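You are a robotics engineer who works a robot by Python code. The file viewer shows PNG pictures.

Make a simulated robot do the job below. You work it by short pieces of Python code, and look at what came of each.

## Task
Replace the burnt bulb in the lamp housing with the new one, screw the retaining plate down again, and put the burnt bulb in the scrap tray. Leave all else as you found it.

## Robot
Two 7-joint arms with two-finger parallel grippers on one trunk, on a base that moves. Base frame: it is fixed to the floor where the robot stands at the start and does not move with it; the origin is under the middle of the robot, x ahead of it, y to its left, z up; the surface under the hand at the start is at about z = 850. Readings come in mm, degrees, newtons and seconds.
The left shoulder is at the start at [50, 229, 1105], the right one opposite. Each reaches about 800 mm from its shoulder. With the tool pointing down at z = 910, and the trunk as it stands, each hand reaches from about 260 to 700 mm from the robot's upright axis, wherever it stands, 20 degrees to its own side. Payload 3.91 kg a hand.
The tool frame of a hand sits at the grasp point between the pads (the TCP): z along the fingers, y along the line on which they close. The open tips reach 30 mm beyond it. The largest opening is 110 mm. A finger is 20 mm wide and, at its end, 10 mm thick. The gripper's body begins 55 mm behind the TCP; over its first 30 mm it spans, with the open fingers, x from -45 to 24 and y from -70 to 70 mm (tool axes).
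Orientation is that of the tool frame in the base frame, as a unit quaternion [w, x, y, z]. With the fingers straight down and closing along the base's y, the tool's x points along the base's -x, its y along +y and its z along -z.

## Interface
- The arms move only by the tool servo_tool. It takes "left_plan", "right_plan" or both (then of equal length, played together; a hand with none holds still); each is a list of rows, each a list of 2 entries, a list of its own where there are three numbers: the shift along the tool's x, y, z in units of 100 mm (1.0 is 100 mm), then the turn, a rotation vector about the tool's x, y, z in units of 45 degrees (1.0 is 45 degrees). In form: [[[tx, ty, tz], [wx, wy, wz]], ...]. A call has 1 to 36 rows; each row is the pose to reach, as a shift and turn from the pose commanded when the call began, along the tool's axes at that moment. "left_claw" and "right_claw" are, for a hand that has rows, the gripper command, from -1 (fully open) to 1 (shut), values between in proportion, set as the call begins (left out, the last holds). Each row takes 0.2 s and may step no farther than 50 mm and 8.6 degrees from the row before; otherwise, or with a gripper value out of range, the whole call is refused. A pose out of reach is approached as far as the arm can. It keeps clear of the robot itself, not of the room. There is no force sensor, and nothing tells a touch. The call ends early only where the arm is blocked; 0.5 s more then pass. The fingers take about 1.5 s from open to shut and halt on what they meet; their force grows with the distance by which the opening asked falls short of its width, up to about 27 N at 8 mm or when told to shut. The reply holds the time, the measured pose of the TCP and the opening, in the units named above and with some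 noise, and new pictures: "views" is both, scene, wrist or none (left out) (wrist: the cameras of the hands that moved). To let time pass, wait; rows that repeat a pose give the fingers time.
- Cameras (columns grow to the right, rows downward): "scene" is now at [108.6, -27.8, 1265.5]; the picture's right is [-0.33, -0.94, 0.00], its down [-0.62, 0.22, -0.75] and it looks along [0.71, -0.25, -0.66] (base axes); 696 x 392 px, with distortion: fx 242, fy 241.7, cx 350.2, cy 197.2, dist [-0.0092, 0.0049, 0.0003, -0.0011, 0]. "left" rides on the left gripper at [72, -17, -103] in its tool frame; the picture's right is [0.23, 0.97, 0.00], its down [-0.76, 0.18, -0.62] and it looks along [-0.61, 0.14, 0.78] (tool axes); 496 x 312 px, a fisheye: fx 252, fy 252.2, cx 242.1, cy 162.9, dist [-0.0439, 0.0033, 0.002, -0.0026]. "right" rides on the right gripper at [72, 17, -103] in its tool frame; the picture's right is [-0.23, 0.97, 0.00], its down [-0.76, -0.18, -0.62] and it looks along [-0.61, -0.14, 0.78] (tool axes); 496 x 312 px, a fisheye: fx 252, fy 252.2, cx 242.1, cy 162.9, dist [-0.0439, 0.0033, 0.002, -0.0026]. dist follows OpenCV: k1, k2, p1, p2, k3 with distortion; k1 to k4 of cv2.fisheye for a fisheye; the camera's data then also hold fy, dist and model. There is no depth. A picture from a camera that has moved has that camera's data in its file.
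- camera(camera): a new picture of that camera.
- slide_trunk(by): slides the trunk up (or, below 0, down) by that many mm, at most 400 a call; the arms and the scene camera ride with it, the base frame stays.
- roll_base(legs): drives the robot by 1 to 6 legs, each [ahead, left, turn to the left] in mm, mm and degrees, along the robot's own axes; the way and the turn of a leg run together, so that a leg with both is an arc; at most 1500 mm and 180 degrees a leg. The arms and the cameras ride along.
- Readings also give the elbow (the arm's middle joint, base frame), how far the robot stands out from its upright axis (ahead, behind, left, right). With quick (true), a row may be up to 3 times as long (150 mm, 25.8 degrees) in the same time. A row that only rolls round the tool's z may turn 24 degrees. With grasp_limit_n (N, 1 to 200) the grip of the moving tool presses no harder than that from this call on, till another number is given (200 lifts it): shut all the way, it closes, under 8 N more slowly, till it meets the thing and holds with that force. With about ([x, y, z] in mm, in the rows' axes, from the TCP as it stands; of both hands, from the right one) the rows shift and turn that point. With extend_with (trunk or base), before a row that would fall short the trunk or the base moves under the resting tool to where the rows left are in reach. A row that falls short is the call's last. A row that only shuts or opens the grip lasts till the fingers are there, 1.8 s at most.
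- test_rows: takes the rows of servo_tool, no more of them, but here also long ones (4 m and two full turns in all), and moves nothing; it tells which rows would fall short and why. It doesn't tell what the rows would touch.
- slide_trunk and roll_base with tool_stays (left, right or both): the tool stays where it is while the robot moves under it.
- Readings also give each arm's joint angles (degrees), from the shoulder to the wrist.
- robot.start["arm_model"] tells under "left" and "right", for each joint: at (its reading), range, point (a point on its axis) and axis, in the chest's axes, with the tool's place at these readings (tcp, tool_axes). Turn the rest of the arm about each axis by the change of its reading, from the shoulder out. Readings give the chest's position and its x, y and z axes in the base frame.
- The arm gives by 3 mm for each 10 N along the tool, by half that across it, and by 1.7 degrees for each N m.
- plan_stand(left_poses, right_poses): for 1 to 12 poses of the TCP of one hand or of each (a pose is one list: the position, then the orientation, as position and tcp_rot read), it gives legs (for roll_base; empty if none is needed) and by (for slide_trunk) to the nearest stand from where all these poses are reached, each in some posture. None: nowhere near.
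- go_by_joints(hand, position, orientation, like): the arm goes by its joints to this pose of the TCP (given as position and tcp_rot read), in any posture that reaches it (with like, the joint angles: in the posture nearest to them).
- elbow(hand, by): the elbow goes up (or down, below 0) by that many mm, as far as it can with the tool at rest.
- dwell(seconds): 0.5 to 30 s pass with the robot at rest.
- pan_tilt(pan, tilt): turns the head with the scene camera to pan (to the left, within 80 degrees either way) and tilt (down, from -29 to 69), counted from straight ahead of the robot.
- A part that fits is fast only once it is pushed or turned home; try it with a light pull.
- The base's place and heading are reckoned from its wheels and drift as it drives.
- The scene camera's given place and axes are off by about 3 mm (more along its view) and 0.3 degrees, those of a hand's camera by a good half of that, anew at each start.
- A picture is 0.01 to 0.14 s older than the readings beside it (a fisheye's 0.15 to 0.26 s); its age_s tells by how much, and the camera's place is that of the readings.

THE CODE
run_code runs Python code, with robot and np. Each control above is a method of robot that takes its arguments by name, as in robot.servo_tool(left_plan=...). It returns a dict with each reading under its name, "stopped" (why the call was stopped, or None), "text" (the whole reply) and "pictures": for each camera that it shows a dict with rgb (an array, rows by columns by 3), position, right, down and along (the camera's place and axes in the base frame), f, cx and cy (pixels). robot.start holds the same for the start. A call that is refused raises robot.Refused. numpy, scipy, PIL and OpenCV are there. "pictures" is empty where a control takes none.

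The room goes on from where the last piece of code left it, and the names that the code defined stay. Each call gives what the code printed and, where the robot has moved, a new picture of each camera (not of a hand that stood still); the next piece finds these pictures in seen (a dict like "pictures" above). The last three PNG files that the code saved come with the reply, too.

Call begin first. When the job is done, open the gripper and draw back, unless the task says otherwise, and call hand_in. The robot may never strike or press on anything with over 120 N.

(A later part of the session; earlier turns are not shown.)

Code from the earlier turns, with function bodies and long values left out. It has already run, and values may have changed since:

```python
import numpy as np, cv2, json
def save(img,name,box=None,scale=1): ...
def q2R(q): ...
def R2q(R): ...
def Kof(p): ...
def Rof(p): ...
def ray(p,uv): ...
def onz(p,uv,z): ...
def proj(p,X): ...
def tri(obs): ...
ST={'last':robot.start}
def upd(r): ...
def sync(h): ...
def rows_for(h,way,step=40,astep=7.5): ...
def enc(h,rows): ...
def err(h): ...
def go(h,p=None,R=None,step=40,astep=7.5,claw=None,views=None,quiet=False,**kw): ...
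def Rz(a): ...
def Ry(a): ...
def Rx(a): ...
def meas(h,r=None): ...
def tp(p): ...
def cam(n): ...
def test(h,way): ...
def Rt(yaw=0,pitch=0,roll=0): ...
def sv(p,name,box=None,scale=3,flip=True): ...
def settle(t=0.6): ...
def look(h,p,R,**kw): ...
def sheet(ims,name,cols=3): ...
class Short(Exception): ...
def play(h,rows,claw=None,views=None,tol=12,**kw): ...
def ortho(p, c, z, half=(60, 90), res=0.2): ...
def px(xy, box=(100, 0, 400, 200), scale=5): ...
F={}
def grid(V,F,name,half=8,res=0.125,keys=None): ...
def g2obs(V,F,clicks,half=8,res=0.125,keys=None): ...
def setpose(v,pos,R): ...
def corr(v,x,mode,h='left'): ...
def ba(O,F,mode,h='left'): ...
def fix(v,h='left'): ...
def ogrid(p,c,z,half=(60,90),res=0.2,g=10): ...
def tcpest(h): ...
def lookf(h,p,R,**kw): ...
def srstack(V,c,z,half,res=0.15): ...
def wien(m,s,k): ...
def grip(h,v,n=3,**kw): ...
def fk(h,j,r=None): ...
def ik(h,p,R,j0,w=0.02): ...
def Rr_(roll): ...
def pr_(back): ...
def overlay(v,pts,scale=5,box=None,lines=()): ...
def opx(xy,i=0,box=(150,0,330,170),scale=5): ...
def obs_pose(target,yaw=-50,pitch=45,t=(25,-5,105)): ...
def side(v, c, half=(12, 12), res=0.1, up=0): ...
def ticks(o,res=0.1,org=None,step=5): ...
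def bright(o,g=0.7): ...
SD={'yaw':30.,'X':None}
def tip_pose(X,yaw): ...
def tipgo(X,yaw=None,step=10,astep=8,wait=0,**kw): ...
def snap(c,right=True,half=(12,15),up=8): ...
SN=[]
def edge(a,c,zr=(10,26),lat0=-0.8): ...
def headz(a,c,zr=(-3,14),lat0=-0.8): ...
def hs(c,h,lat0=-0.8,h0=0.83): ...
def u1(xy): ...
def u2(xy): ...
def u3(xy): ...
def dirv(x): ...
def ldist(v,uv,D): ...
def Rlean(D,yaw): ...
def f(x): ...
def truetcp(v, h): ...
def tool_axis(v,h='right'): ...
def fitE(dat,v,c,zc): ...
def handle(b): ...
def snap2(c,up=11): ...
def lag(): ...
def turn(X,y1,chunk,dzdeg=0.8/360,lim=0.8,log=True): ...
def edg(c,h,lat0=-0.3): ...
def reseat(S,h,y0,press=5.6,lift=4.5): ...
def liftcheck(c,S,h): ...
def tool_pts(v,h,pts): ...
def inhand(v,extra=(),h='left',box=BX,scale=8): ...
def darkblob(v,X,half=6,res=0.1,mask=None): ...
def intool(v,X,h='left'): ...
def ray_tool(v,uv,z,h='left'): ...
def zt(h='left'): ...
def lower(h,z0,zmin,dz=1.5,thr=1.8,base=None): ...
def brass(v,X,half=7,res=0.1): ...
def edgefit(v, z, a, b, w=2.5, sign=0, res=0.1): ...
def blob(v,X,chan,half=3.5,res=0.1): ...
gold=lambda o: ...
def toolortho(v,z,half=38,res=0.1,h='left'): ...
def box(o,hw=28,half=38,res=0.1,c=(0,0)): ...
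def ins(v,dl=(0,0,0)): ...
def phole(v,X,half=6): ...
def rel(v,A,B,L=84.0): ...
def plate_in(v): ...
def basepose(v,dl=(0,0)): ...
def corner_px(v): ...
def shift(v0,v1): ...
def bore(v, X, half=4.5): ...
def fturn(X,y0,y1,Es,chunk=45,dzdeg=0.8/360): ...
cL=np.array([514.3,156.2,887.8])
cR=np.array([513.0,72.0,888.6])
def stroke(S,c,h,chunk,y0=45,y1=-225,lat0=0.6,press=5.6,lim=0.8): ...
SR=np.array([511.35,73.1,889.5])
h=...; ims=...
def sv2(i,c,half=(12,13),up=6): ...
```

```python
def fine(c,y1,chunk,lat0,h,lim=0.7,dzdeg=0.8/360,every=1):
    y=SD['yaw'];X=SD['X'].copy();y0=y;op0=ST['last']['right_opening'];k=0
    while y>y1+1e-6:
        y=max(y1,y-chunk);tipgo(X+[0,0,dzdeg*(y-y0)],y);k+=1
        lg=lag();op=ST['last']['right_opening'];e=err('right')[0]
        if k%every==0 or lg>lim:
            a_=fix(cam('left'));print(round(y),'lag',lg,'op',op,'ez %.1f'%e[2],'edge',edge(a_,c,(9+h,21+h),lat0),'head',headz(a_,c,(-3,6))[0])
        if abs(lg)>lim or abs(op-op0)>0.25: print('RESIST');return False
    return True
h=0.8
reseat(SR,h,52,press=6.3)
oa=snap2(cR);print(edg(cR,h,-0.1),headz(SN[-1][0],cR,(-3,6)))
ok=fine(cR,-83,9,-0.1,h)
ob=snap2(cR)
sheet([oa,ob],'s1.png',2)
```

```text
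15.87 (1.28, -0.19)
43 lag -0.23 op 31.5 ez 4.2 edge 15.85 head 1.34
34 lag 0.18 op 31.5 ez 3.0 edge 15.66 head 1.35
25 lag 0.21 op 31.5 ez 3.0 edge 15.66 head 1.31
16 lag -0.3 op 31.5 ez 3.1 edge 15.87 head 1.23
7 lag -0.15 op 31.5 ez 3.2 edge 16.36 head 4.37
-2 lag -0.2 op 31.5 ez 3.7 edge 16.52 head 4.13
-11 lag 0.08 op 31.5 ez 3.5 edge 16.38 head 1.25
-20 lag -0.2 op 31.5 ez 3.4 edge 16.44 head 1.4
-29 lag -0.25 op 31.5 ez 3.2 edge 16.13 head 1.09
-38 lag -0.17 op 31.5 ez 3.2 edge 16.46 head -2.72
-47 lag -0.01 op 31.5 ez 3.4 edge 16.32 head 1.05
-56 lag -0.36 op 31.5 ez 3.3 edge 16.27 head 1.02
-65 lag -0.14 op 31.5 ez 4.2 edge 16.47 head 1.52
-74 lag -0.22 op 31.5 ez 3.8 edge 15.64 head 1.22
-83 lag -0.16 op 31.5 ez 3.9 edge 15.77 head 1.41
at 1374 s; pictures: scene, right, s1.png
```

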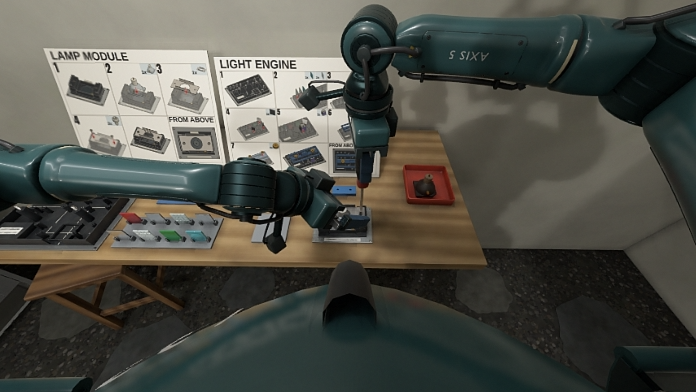

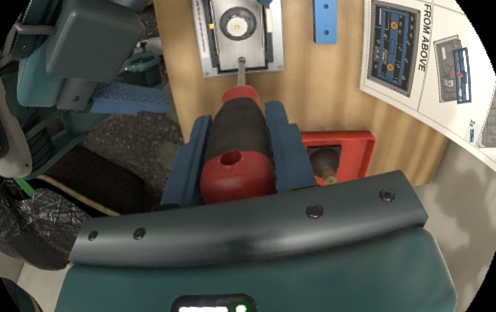

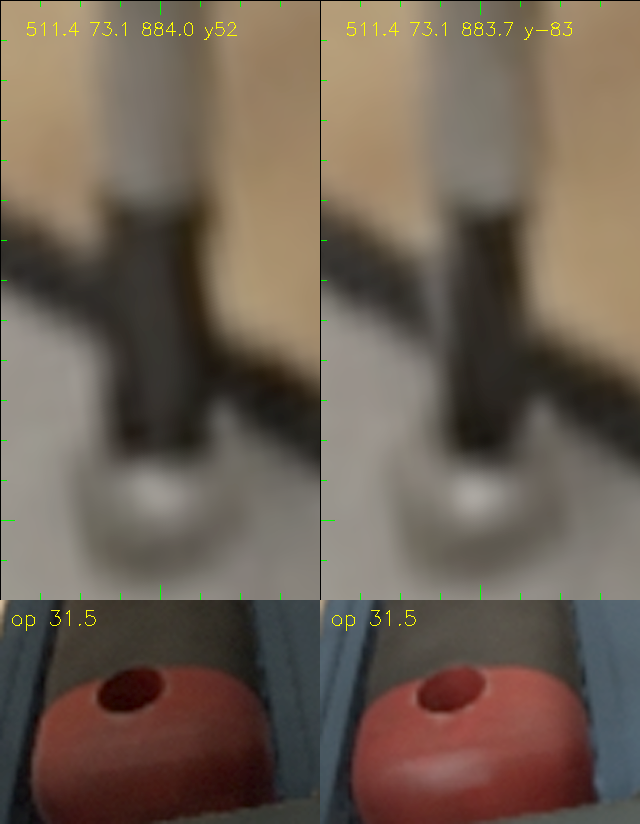

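```python
ims=[snap(cR,up=8)]
print(err('right'))
tipgo([SR[0],SR[1],892.5],step=2.5,wait=1)
ims.append(snap(cR,up=8));print(err('right'))
tipgo([SR[0],SR[1],892.5],-20,wait=1)
ims.append(snap(cR,up=8));print(err('right'))
tipgo([SR[0],SR[1],892.5],45,wait=1)
ims.append(snap(cR,up=8));print(err('right'))
sheet(ims,'s1.png',4)
```

```text
(array([ 0.82, -0.03,  4.  ]), array([-0.18, -0.29, -0.41]))
(array([1.61, 1.01, 4.1 ]), array([0.37, 0.17, 0.  ]))
(array([1.53, 0.98, 5.  ]), array([ 0.11,  0.23, -0.2 ]))
(array([1.47, 1.21, 2.8 ]), array([ 0.03,  0.16, -0.23]))
at 1381 s; pictures: scene, right, s1.png
```

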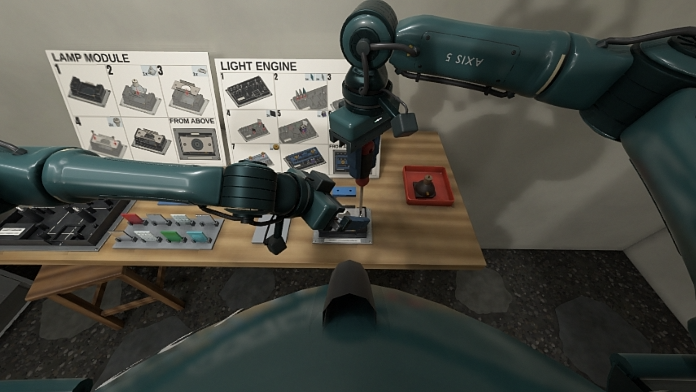

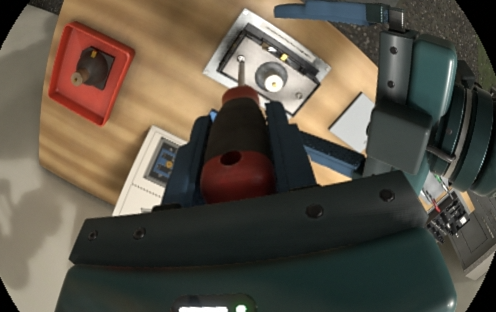

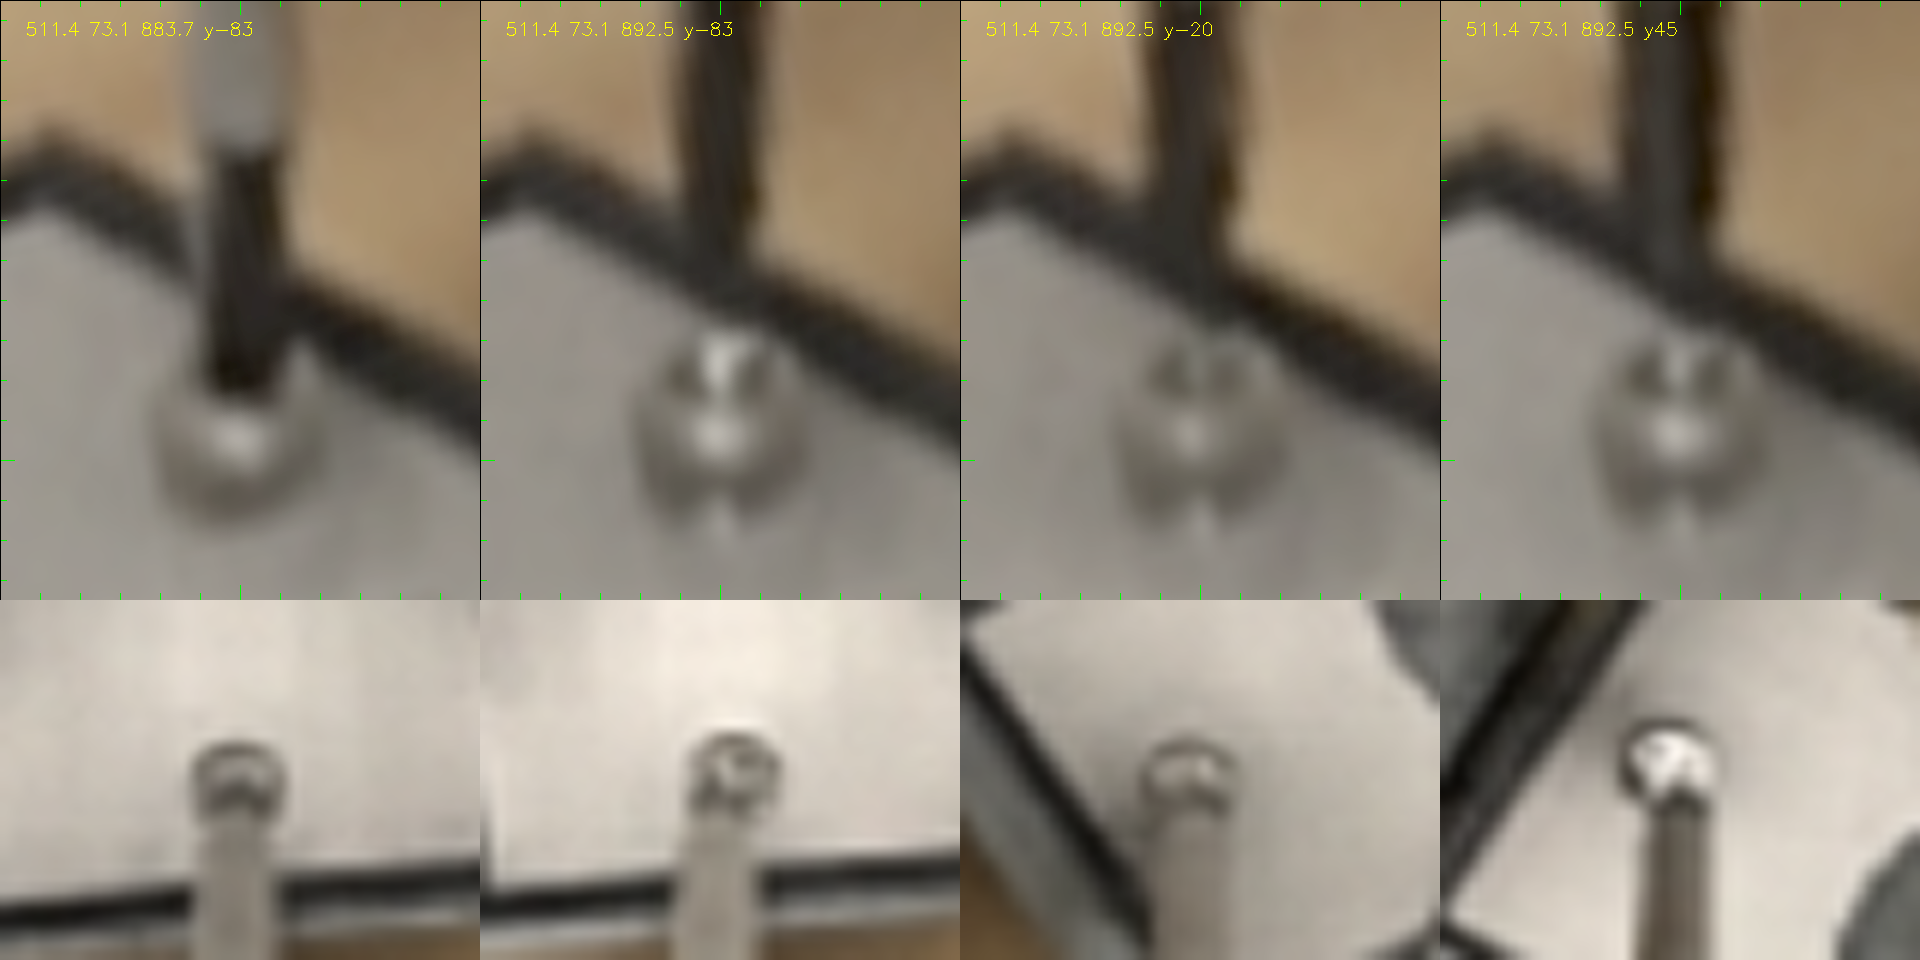

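```python
SR=np.array([512.0,72.2,889.5])
tipgo([SR[0],SR[1],892],45,wait=1)
ims=[snap(cR,up=8)];print(err('right'))
for z in [888,886,884,882.5,881]:
    tipgo([SR[0],SR[1],z],step=2,wait=1)
    print(z,err('right')[0],edg(cR,1.5,-0.1))
ims.append(snap(cR,up=8))
ok=fine(cR,-45,9,-0.1,h)
ims.append(snap(cR,up=8))
sheet(ims,'s1.png',4)
```

```text
(array([1.19, 0.54, 3.3 ]), array([ 0.03,  0.16, -0.23]))
888 [ 1.18 -0.86  3.9 ] 20.51
886 [ 0.81 -0.46  3.9 ] 17.78
884 [ 1.61 -0.59  3.6 ] 16.35
882.5 [0.2  0.91 5.4 ] 16.3
881 [0.01 0.84 6.9 ] 16.23
36 lag -0.2 op 31.5 ez 6.9 edge 16.25 head 1.16
27 lag -0.18 op 31.5 ez 7.0 edge 16.52 head 1.39
18 lag -0.24 op 31.5 ez 8.6 edge 16.35 head 1.3
9 lag -0.08 op 31.5 ez 5.0 edge 15.36 head 4.21
0 lag -0.33 op 31.5 ez 6.4 edge 15.41 head 4.23
-9 lag -0.15 op 31.5 ez 6.4 edge 15.25 head 3.84
-18 lag -0.24 op 31.5 ez 5.9 edge 15.21 head 4.03
-27 lag 0.01 op 31.5 ez 5.9 edge 15.3 head 1.65
-36 lag -0.32 op 31.5 ez 5.9 edge 15.33 head 1.77
-45 lag 0.05 op 31.5 ez 5.3 edge 15.24 head 1.12
at 1396 s; pictures: scene, right, s1.png
```

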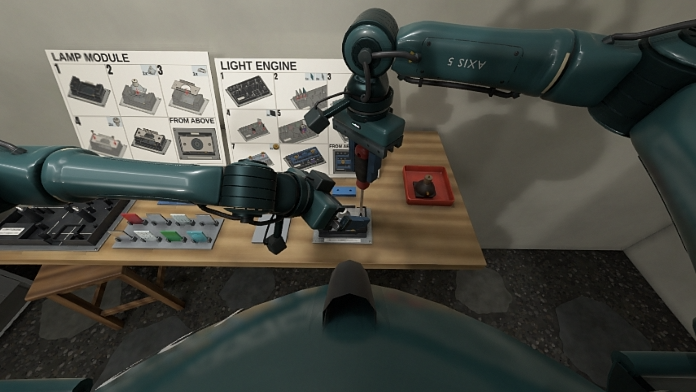

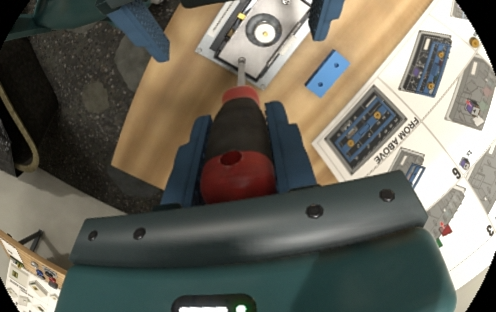

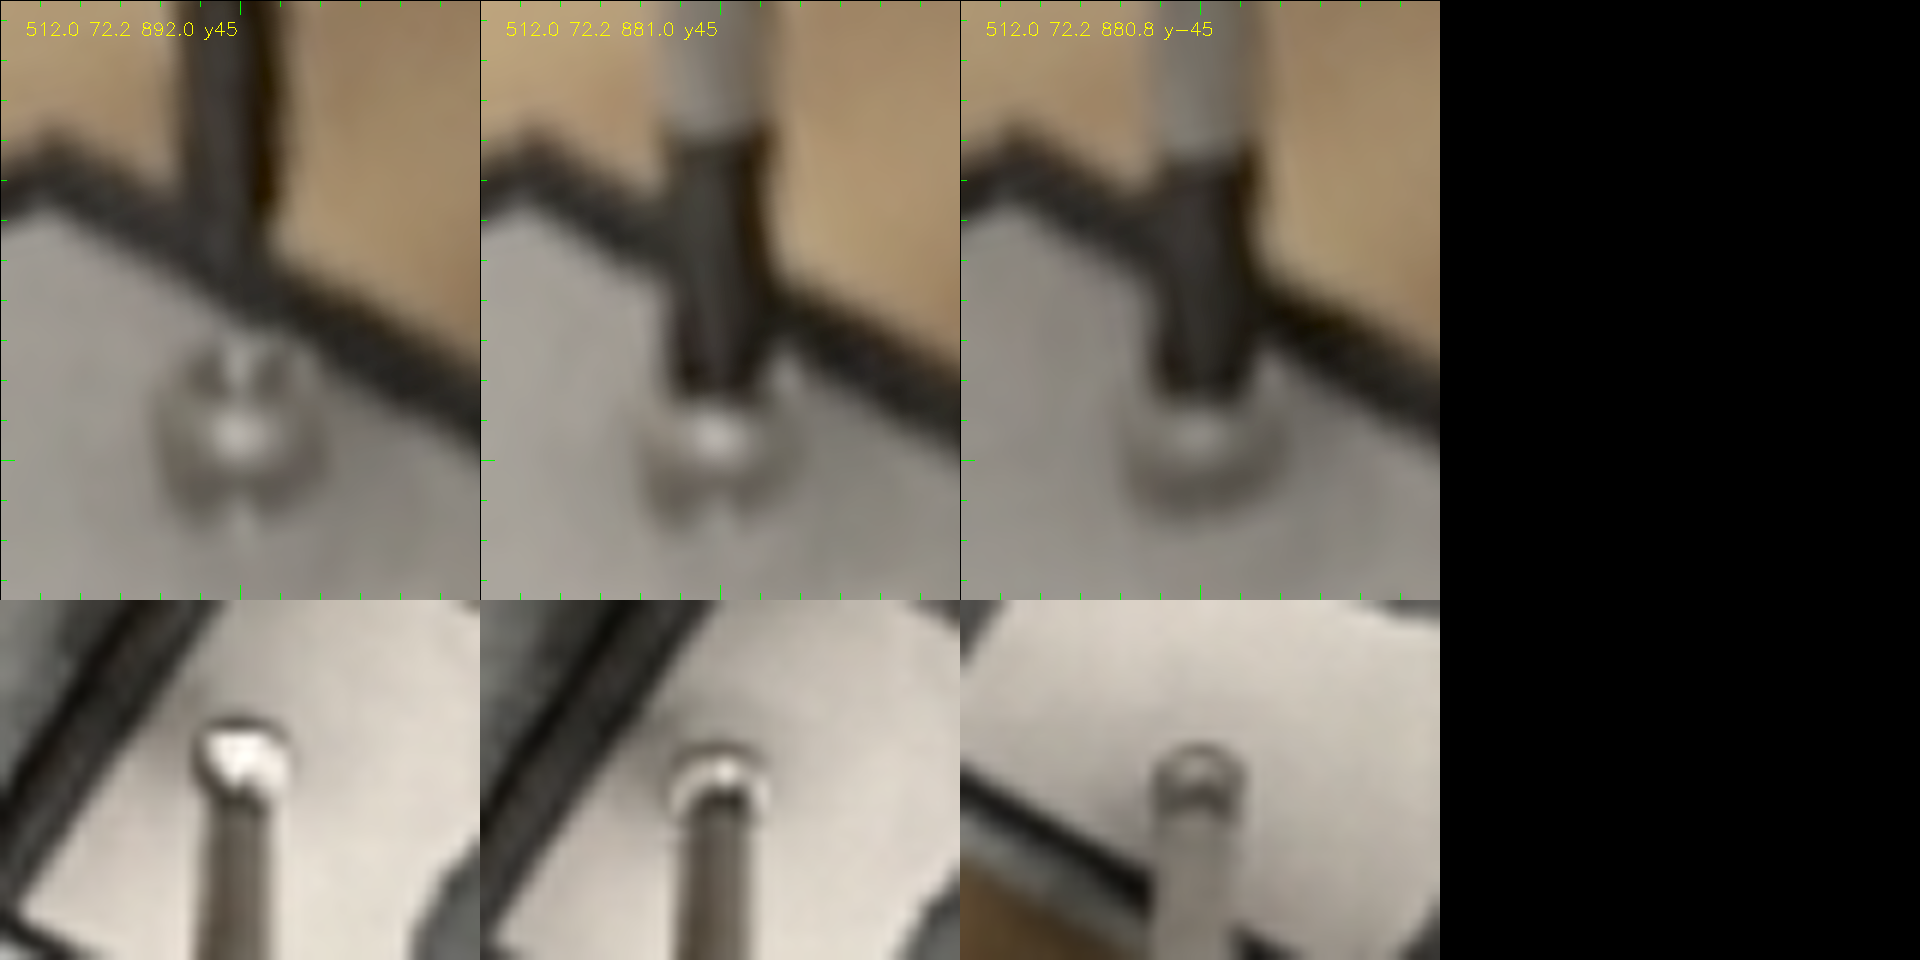

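```python
ok=fine(cR,-261,6,-0.1,0.5,every=2)
ims=[snap2(cR)]
sheet(ims,'s1.png',4)
```

```text
-57 lag -0.01 op 31.5 ez 5.3 edge 15.19 head 1.14
-69 lag -0.28 op 31.5 ez 6.0 edge 15.14 head 1.14
-81 lag -0.46 op 31.5 ez 6.2 edge 14.2 head 0.37
-93 lag -0.27 op 31.5 ez 6.1 edge 15.01 head 2.79
-105 lag -0.09 op 31.5 ez 6.1 edge 14.92 head 4.24
-117 lag -0.04 op 31.5 ez 6.1 edge 14.89 head 1.05
-129 lag 0.0 op 31.5 ez 5.8 edge 14.94 head 1.08
-141 lag -0.18 op 31.5 ez 6.8 edge 14.92 head 1.04
-153 lag -0.18 op 31.5 ez 6.4 edge 15.51 head 1.68
-165 lag 0.01 op 31.5 ez 6.4 edge 14.83 head 0.89
-177 lag 0.15 op 31.5 ez 6.1 edge 14.69 head 3.71
-189 lag -0.03 op 31.5 ez 5.7 edge 14.85 head 4.22
-201 lag 0.07 op 31.5 ez 5.7 edge 14.67 head 4.27
-213 lag -0.09 op 31.5 ez 5.6 edge 14.89 head 1.14
-225 lag -0.01 op 31.5 ez 5.6 edge 14.83 head 0.54
-237 lag 0.06 op 31.5 ez 5.6 edge 14.66 head 0.57
-249 lag -0.28 op 31.5 ez 5.6 edge 14.65 head 0.78
-261 lag -0.05 op 31.5 ez 6.0 edge 14.5 head 0.44
at 1418 s; pictures: scene, right, s1.png
```

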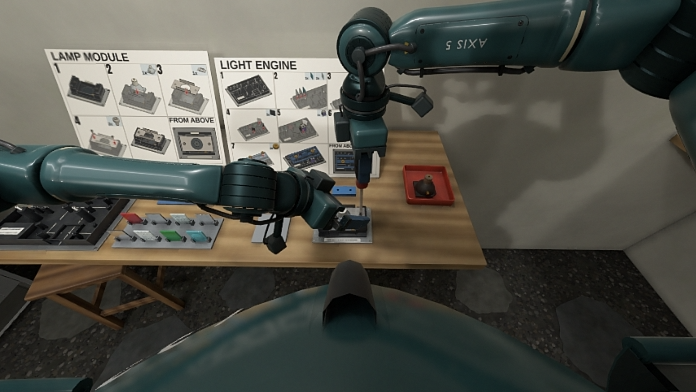

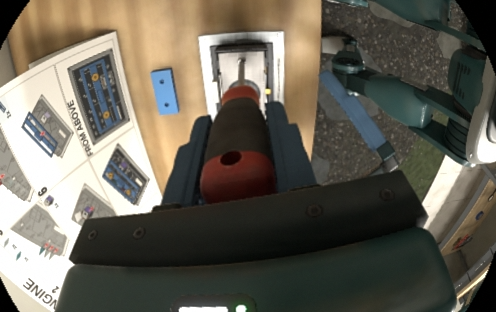

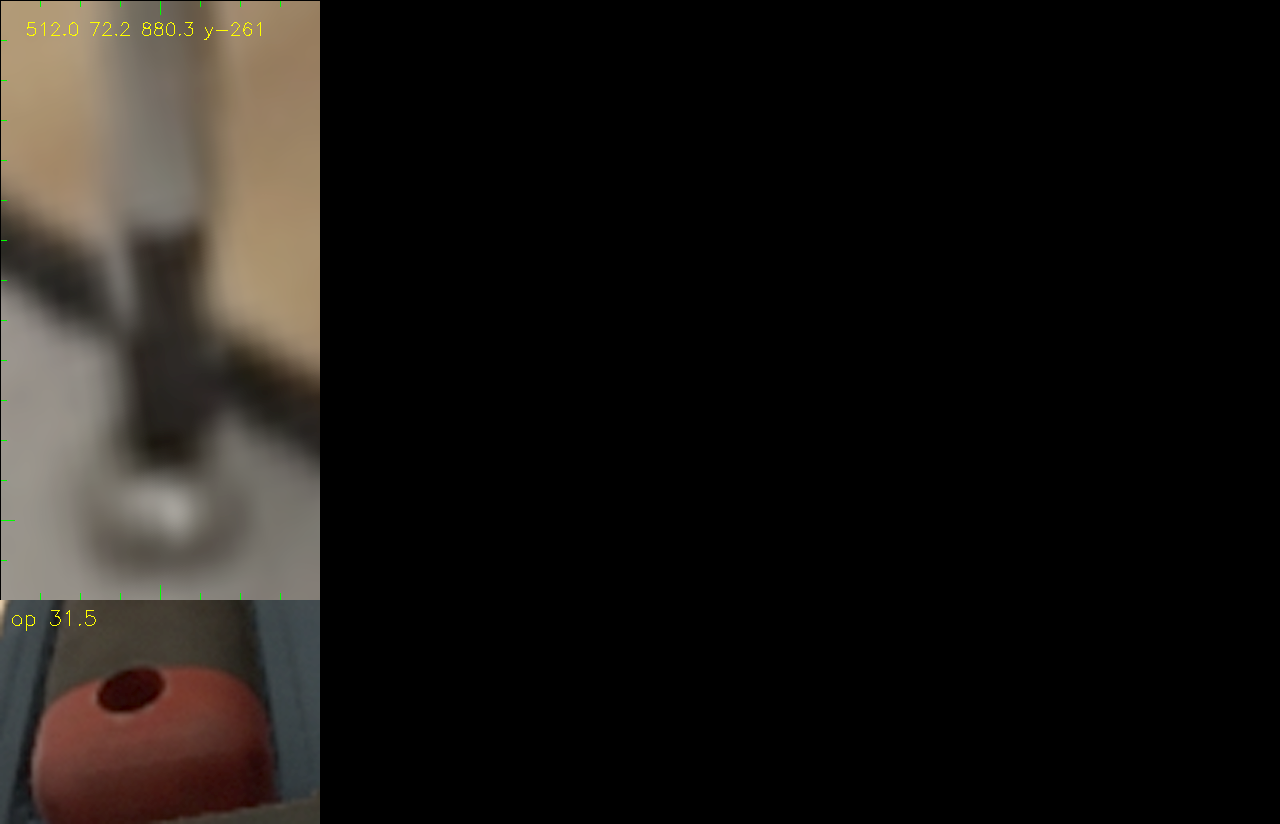

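```python
def reseat2(S,y0,z,zl=892):
    tipgo([SD['X'][0],SD['X'][1],zl],step=3);tipgo([S[0],S[1],zl],y0,wait=1);ez=err('right')[0];tipgo([S[0],S[1],z],step=2.5,wait=1);print('free err',ez,'pressed',err('right')[0])
reseat2(SR,14,880.0,891)
print(edg(cR,0.5,-0.1))
ok=fine(cR,-256,5,-0.1,0.3,every=2,lim=0.6)
ims=[snap2(cR)]
sheet(ims,'s1.png',1)
```

```text
free err [-0.4   0.66  4.  ] pressed [0.66 0.95 5.7 ]
14.51
4 lag -0.04 op 31.5 ez 5.7 edge 14.41 head 3.97
-6 lag -0.2 op 31.5 ez 5.7 edge 14.4 head 0.37
-16 lag 0.04 op 31.5 ez 6.9 edge 14.31 head 0.47
-26 lag -0.12 op 31.5 ez 6.4 edge 14.53 head 1.26
-36 lag 0.09 op 31.5 ez 5.9 edge 14.44 head 1.04
-46 lag -0.19 op 31.5 ez 6.8 edge 14.37 head 0.57
-56 lag -0.11 op 31.5 ez 6.9 edge 14.4 head 0.62
-66 lag -0.11 op 31.5 ez 6.2 edge 14.39 head 0.56
-76 lag -0.09 op 31.5 ez 6.5 edge 14.38 head 0.55
-86 lag -0.02 op 31.5 ez 6.5 edge 14.38 head 0.61
-96 lag -0.16 op 31.5 ez 7.2 edge 14.24 head 2.74
-106 lag -0.11 op 31.5 ez 7.3 edge 14.21 head 0.44
-116 lag -0.17 op 31.5 ez 5.8 edge 14.29 head 0.52
-126 lag -0.14 op 31.5 ez 5.8 edge 14.26 head 0.51
-136 lag 0.05 op 31.5 ez 5.8 edge 14.16 head 0.39
-146 lag 0.07 op 31.5 ez 6.4 edge 14.24 head 0.33
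-156 lag -0.16 op 31.5 ez 6.1 edge 14.21 head 3.27
-166 lag -0.25 op 31.5 ez 6.7 edge 14.19 head 2.63
-176 lag -0.04 op 31.5 ez 6.5 edge 14.1 head 3.97
-186 lag 0.27 op 31.5 ez 6.5 edge 14.15 head 3.84
-196 lag -0.07 op 31.5 ez 6.1 edge 14.0 head 2.5
-206 lag -0.12 op 31.5 ez 6.9 edge 14.15 head 1.68
-216 lag -0.16 op 31.5 ez 6.9 edge 14.16 head 1.15
-226 lag -0.34 op 31.5 ez 6.9 edge 14.29 head 0.19
-236 lag -0.04 op 31.5 ez 5.7 edge 14.2 head 1.15
-246 lag -0.04 op 31.5 ez 4.5 edge 14.12 head 0.08
-256 lag 0.24 op 31.5 ez 4.5 edge 14.18 head 0.17
at 1460 s; pictures: scene, right, s1.png
```

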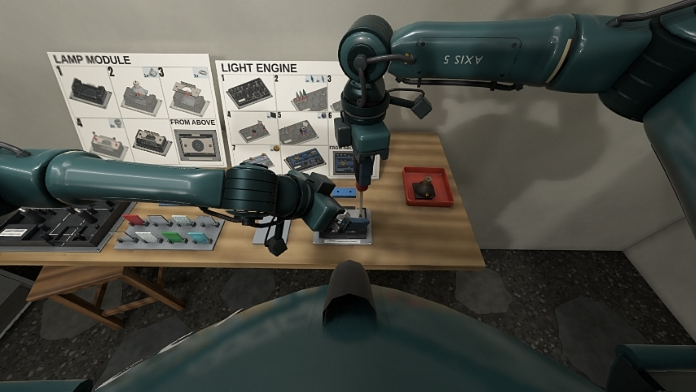

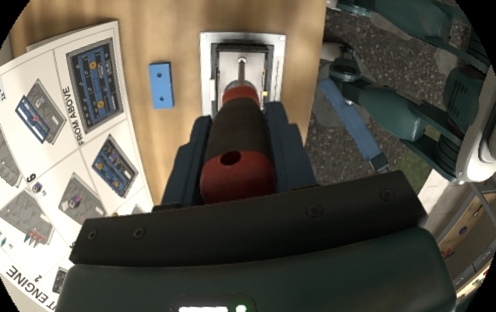

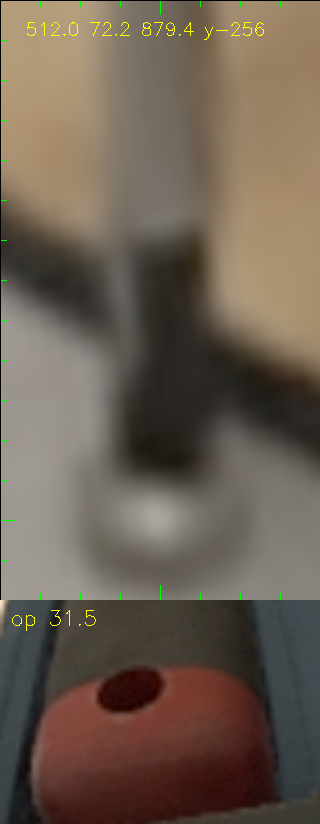

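```python
reseat2(SR,19,879.2,891)
print(edg(cR,0.2,-0.1))
ok=fine(cR,-101,4,-0.1,0.2,every=1,lim=0.7)
ims=[snap2(cR)]
sheet(ims,'s1.png',1)
```

```text
free err [0.62 1.97 5.9 ] pressed [-0.58  1.74  9.3 ]
16.48
15 lag 0.13 op 31.5 ez 9.3 edge 16.62 head 1.69
11 lag 0.22 op 31.5 ez 9.3 edge 16.72 head 1.71
7 lag 0.19 op 31.5 ez 9.8 edge 16.81 head 2.05
3 lag -0.21 op 31.5 ez 9.8 edge 16.94 head 4.18
-1 lag -0.16 op 31.5 ez 9.4 edge 16.88 head 1.73
-5 lag -0.01 op 31.5 ez 8.9 edge 16.92 head 0.52
-9 lag -0.03 op 31.5 ez 8.9 edge 17.2 head 0.49
-13 lag 0.05 op 31.5 ez 8.9 edge 17.14 head 1.15
-17 lag -0.05 op 31.5 ez 9.2 edge 17.37 head 1.1
-21 lag -0.18 op 31.5 ez 9.2 edge 17.67 head 0.46
-25 lag -0.25 op 31.5 ez 6.2 edge 10.73 head 0.32
-29 lag -0.14 op 31.5 ez 5.8 edge 13.7 head 0.31
-33 lag -0.24 op 31.5 ez 5.8 edge 13.67 head -0.1
-37 lag 0.01 op 31.5 ez 5.9 edge 13.75 head 1.1
-41 lag -0.19 op 31.5 ez 8.0 edge 13.76 head 0.68
-45 lag -0.36 op 31.5 ez 6.5 edge 13.7 head 1.02
-49 lag -0.08 op 31.5 ez 6.6 edge 13.74 head 0.12
-53 lag -0.18 op 31.5 ez 6.6 edge 13.66 head 1.07
-57 lag -0.01 op 31.5 ez 6.9 edge 13.7 head -0.23
-61 lag -0.0 op 31.5 ez 6.9 edge 13.77 head -0.17
-65 lag 0.02 op 31.5 ez 6.9 edge 13.64 head -0.45
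-69 lag -0.11 op 31.5 ez 6.9 edge 13.72 head -0.23
-73 lag -0.16 op 31.5 ez 6.9 edge 13.57 head -0.41
-77 lag 0.34 op 31.5 ez 6.9 edge 13.68 head -0.37
-81 lag -0.21 op 31.5 ez 6.9 edge 13.61 head -0.32
-85 lag -0.13 op 31.5 ez 6.9 edge 13.61 head -0.32
-89 lag 0.02 op 31.5 ez 7.5 edge 13.54 head 2.57
-93 lag -0.01 op 31.5 ez 7.4 edge 13.59 head 2.88
-97 lag -0.18 op 31.5 ez 7.5 edge 13.64 head 2.83
-101 lag 0.22 op 31.5 ez 6.5 edge 13.62 head -0.37
at 1489 s; pictures: scene, right, s1.png
```

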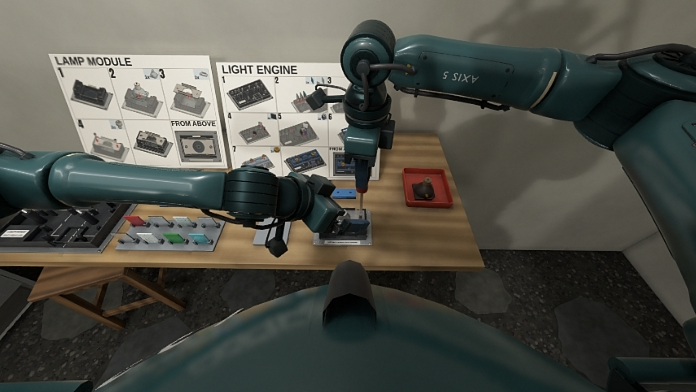

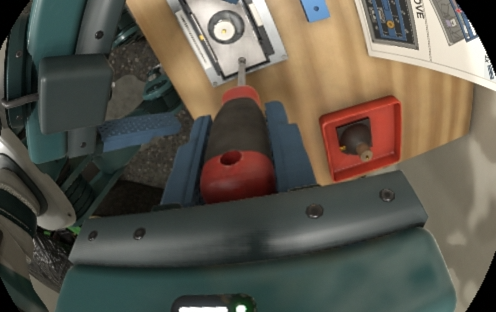

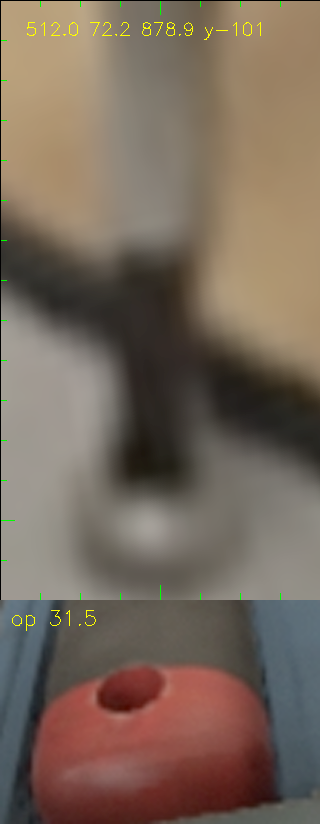

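```python
print({k:ST['last'][k] for k in ['chest position','robot x, y, heading','trunk travel left (down, up)','left_position','right_position']},err('left'))
n=len(SN)
print([ (i,np.round(SN[i][0]['position'],1)) for i in range(88,n)])
sheet([sv2(43,F['sR']),sv2(88,cR),sv2(n-3,cR),sv2(n-2,cR),sv2(n-1,cR)],'s1.png',3)
```

```text
{'chest position': [106.7, 64.6, 1208.4], 'robot x, y, heading': [107.7, 67.9, -20.2], 'trunk travel left (down, up)': [-428.0, 75.0], 'left_position': [489.0, -51.3, 985.6], 'right_position': [505.5, -109.4, 1054.2]} (array([-1.07,  0.03,  0.13]), array([ 0.05, -0.15,  0.02]))
[(88, array([ 385.2,  206.9, 1006.1])), (89, array([ 385.4,  207. , 1006. ])), (90, array([ 385.6,  206.9, 1006.1])), (91, array([ 385.6,  206.9, 1006. ])), (92, array([ 385.3,  207. , 1006.1])), (93, array([ 385.3,  207. , 1006.1])), (94, array([ 385.3,  207. , 1006.1])), (95, array([ 385.3,  207. , 1006.1])), (96, array([ 384.9,  206.9, 1006.2])), (97, array([ 385. ,  206.6, 1006.2])), (98, array([ 384.9,  206.5, 1006.2])), (99, array([ 384.9,  206.5, 1006.1])), (100, array([ 384.9,  207. , 1006.1]))]
at 1489 s; pictures: s1.png
```

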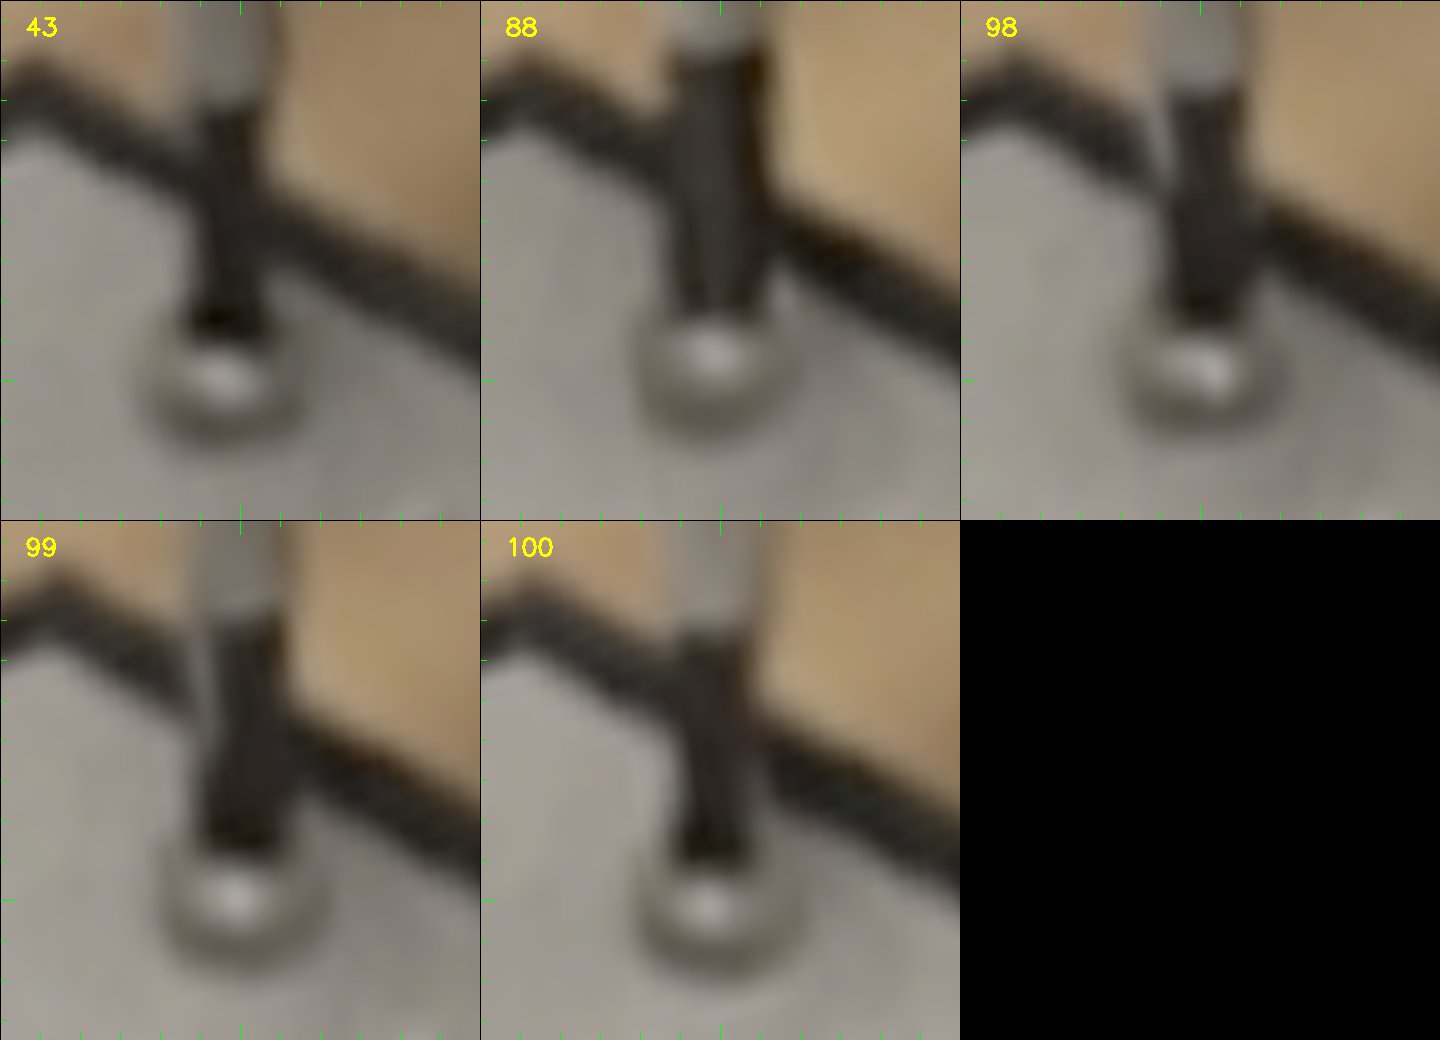

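```python
def raw(i,x0,x1,y0,y1,k=6):
    o=cv2.resize(SN[i][0]['rgb'][y0:y1,x0:x1],None,fx=k,fy=k,interpolation=cv2.INTER_CUBIC);o=bright(o);cv2.putText(o,str(i),(10,30),0,0.8,(255,255,0),2);return o
sheet([raw(i,200,380,0,80,5) for i in [43,81,88,98,99,100]],'s1.png',2)
```

```text
at 1489 s; pictures: s1.png
```

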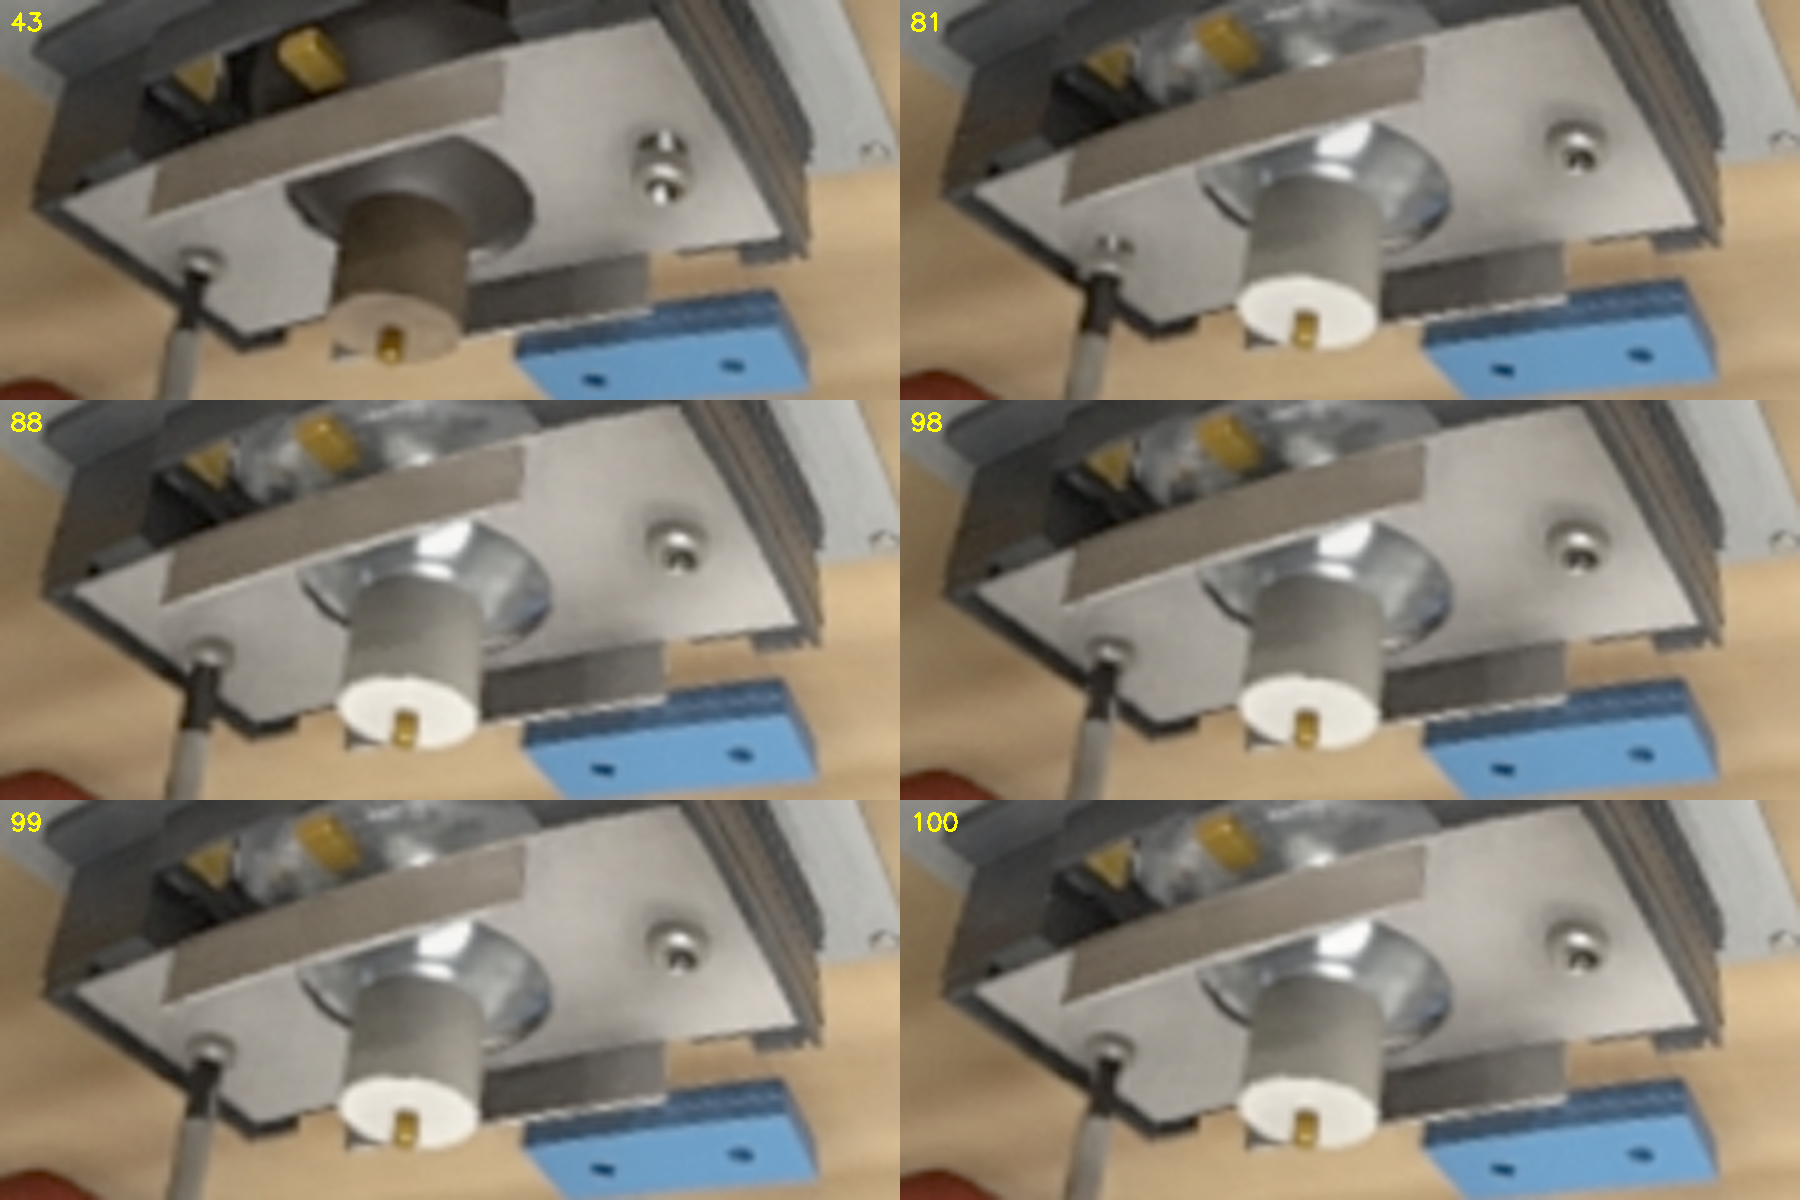

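```python
def gray(i): return cv2.cvtColor(SN[i][0]['rgb'],cv2.COLOR_RGB2GRAY).astype(np.float32)
def shift(i,j,box):
    x0,x1,y0,y1=box;A=gray(i);B=gray(j);m=np.zeros(A.shape,np.uint8)
    W=np.array([[1,0,x0],[0,1,y0]],np.float32)
    try:
        cc,W=cv2.findTransformECC(A[y0:y1,x0:x1].copy(),B,W,cv2.MOTION_TRANSLATION,(3,200,1e-6),None,1)
        return np.round([W[0,2]-x0,W[1,2]-y0],2)
    except Exception as e: return None
boxes={'blue':(303,368,55,82),'Lscrew':(326,346,20,40),'Lcorner':(345,366,30,52),'Rfarcorner':(247,262,58,70),'Rnearcorner':(206,228,30,48),'tab':(228,250,28,42),'Rhead':(235,249,45,53),'bulbtop':(266,298,54,72)}
for j in [81,84,86,89,94,97,98,99,100]:
    print(j,{k:tuple(shift(88,j,b).tolist()) if shift(88,j,b) is not None else None for k,b in boxes.items()})
```

```text
81 {'blue': (0.03999999910593033, 0.10999999940395355), 'Lscrew': (-0.07000000029802322, 0.10999999940395355), 'Lcorner': (0.07000000029802322, 0.07999999821186066), 'Rfarcorner': (0.05000000074505806, 0.15000000596046448), 'Rnearcorner': (-0.17000000178813934, 0.10000000149011612), 'tab': (-0.10999999940395355, 0.15000000596046448), 'Rhead': (-0.019999999552965164, 1.059999942779541), 'bulbtop': (-0.10000000149011612, 0.05000000074505806)}
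84 {'blue': (0.14000000059604645, 0.009999999776482582), 'Lscrew': (0.17000000178813934, 0.0), 'Lcorner': (0.23999999463558197, -0.009999999776482582), 'Rfarcorner': (0.11999999731779099, 0.029999999329447746), 'Rnearcorner': (0.10000000149011612, 0.019999999552965164), 'tab': (0.23000000417232513, -0.07999999821186066), 'Rhead': (0.30000001192092896, 0.3700000047683716), 'bulbtop': (0.1599999964237213, -0.0)}
86 {'blue': (0.019999999552965164, 0.019999999552965164), 'Lscrew': (-0.019999999552965164, 0.0), 'Lcorner': (-0.029999999329447746, 0.019999999552965164), 'Rfarcorner': (-0.019999999552965164, 0.019999999552965164), 'Rnearcorner': (-0.05000000074505806, 0.03999999910593033), 'tab': (-0.05000000074505806, 0.009999999776482582), 'Rhead': (-0.009999999776482582, 0.2800000011920929), 'bulbtop': (-0.10000000149011612, 0.009999999776482582)}
89 {'blue': (0.0, 0.07999999821186066), 'Lscrew': (-0.10000000149011612, 0.09000000357627869), 'Lcorner': (0.019999999552965164, 0.07999999821186066), 'Rfarcorner': (0.029999999329447746, 0.27000001072883606), 'Rnearcorner': (0.009999999776482582, 0.14000000059604645), 'tab': (-0.2199999988079071, 0.18000000715255737), 'Rhead': (-0.1599999964237213, 0.03999999910593033), 'bulbtop': (-0.10999999940395355, 0.029999999329447746)}
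94 {'blue': (-0.019999999552965164, 0.05000000074505806), 'Lscrew': (-0.10000000149011612, 0.07999999821186066), 'Lcorner': (-0.019999999552965164, 0.09000000357627869), 'Rfarcorner': (0.019999999552965164, 0.25999999046325684), 'Rnearcorner': (-0.05000000074505806, 0.12999999523162842), 'tab': (-0.20000000298023224, 0.1599999964237213), 'Rhead': (-0.10000000149011612, 0.1899999976158142), 'bulbtop': (-0.14000000059604645, 0.029999999329447746)}
97 {'blue': (-0.10000000149011612, -0.09000000357627869), 'Lscrew': (-0.15000000596046448, -0.07999999821186066), 'Lcorner': (-0.07999999821186066, -0.10000000149011612), 'Rfarcorner': (-0.0, -0.009999999776482582), 'Rnearcorner': (-0.17000000178813934, -0.029999999329447746), 'tab': (-0.07000000029802322, 0.009999999776482582), 'Rhead': (0.14000000059604645, -0.23999999463558197), 'bulbtop': (-0.11999999731779099, -0.09000000357627869)}
98 {'blue': (0.14000000059604645, -0.009999999776482582), 'Lscrew': (0.15000000596046448, 0.009999999776482582), 'Lcorner': (0.20999999344348907, -0.05000000074505806), 'Rfarcorner': (0.2199999988079071, 0.10000000149011612), 'Rnearcorner': (0.17000000178813934, -0.05000000074505806), 'tab': (0.23999999463558197, -0.009999999776482582), 'Rhead': (-0.07000000029802322, -0.6000000238418579), 'bulbtop': (0.1899999976158142, -0.07000000029802322)}
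99 {'blue': (0.05999999865889549, -0.009999999776482582), 'Lscrew': (0.10000000149011612, 0.019999999552965164), 'Lcorner': (0.05999999865889549, 0.009999999776482582), 'Rfarcorner': (0.12999999523162842, 0.1599999964237213), 'Rnearcorner': (0.17000000178813934, 0.019999999552965164), 'tab': (0.14000000059604645, 0.05000000074505806), 'Rhead': (0.3199999928474426, -0.9599999785423279), 'bulbtop': (0.15000000596046448, 0.0)}
100 {'blue': (0.07000000029802322, -0.009999999776482582), 'Lscrew': (0.20000000298023224, -0.07999999821186066), 'Lcorner': (0.11999999731779099, 0.009999999776482582), 'Rfarcorner': (0.10999999940395355, 0.14000000059604645), 'Rnearcorner': (-0.03999999910593033, -0.0), 'tab': (0.23000000417232513, -0.03999999910593033), 'Rhead': (0.3700000047683716, -1.0199999809265137), 'bulbtop': (0.07000000029802322, -0.03999999910593033)}
at 1489 s; pictures: none, as the robot has not moved
```

```python
def reg(ref,b,box=(205,372,0,82),motion=cv2.MOTION_EUCLIDEAN,excl=None):
    A=cv2.cvtColor(ref['rgb'],cv2.COLOR_RGB2GRAY).astype(np.float32);B=cv2.cvtColor(b['rgb'],cv2.COLOR_RGB2GRAY).astype(np.float32)
    hp=lambda g: cv2.GaussianBlur(g,(0,0),0.8)-cv2.GaussianBlur(g,(0,0),4)
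    A=hp(A);B=hp(B);x0,x1,y0,y1=box
    m=np.zeros(B.shape,np.uint8);m[y0:y1,x0:x1]=1
    if excl: m[excl[2]:excl[3],excl[0]:excl[1]]=0
    W=np.eye(3,dtype=np.float32) if motion==cv2.MOTION_HOMOGRAPHY else np.eye(2,3,dtype=np.float32)
    cc,W=cv2.findTransformECC(A,B,W,motion,(3,200,1e-7),m,1)
    f=cv2.warpPerspective if motion==cv2.MOTION_HOMOGRAPHY else cv2.warpAffine
    v=dict(ref);v['rgb']=f(b['rgb'],W,(A.shape[1],A.shape[0]),flags=cv2.INTER_CUBIC|cv2.WARP_INVERSE_MAP);return v,cc
REF=SN[88][0];EX=(228,252,42,82)
out=[]
for j in [81,82,83,84,85,86,88,97,98,99,100]:
    v,cc=reg(REF,SN[j][0],excl=EX)
    print(j,SN[j][3],round(cc,3),'edge',edge(v,cR,(10,21),-0.1),'head',headz(v,cR,(-2,4.5)))
    if j>=97: out.append(ticks(bright(side(v,cR,(12,13),0.05,6)[0]),0.05,org=(240,380),step=2))
# old tight picture, mapped by the plate's homography
old=SN[43][0]
pa=np.float32([[65,203],[247,331],[780,237],[650,22]])/5+[200,0];pb=np.float32([[75,193],[258,323],[797,222],[680,6]])/5+[200,0]
H=cv2.getPerspectiveTransform(pa.astype(np.float32),pb.astype(np.float32));o2=dict(old);o2['rgb']=cv2.warpPerspective(old['rgb'],H,(496,312),flags=cv2.INTER_CUBIC)
v,cc=reg(REF,o2,box=(205,300,25,72),excl=(228,250,45,82),motion=cv2.MOTION_TRANSLATION);print('old',cc,edge(v,cR,(10,21),-0.1),headz(v,cR,(-2,4.5)))
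out.append(ticks(bright(side(v,cR,(12,13),0.05,6)[0]),0.05,org=(240,380),step=2))
sheet(out,'s1.png',3)
```

```text
81 -45 0.995 edge 17.12 head (3.16, -0.64)
82 -225.0 0.998 edge 16.53 head (2.83, -0.25)
83 45 0.996 edge 16.7 head (2.75, -0.2)
84 -225.0 0.996 edge 16.12 head (2.15, -0.99)
85 45 0.996 edge 16.18 head (2.13, -0.57)
86 -225.0 0.998 edge 15.5 head (1.38, -5.41)
88 -225.0 1.0 edge 16.44 head (1.28, -0.3)
97 -45 0.995 edge 15.07 head (1.39, -5.44)
98 -261 0.992 edge 14.37 head (0.45, 0.23)
99 -256 0.995 edge 13.99 head (-0.0, -0.48)
100 -101 0.993 edge 13.77 head (-0.16, -0.52)
old 0.660826451656758 14.44 (0.11, -0.7)
at 1489 s; pictures: s1.png
```

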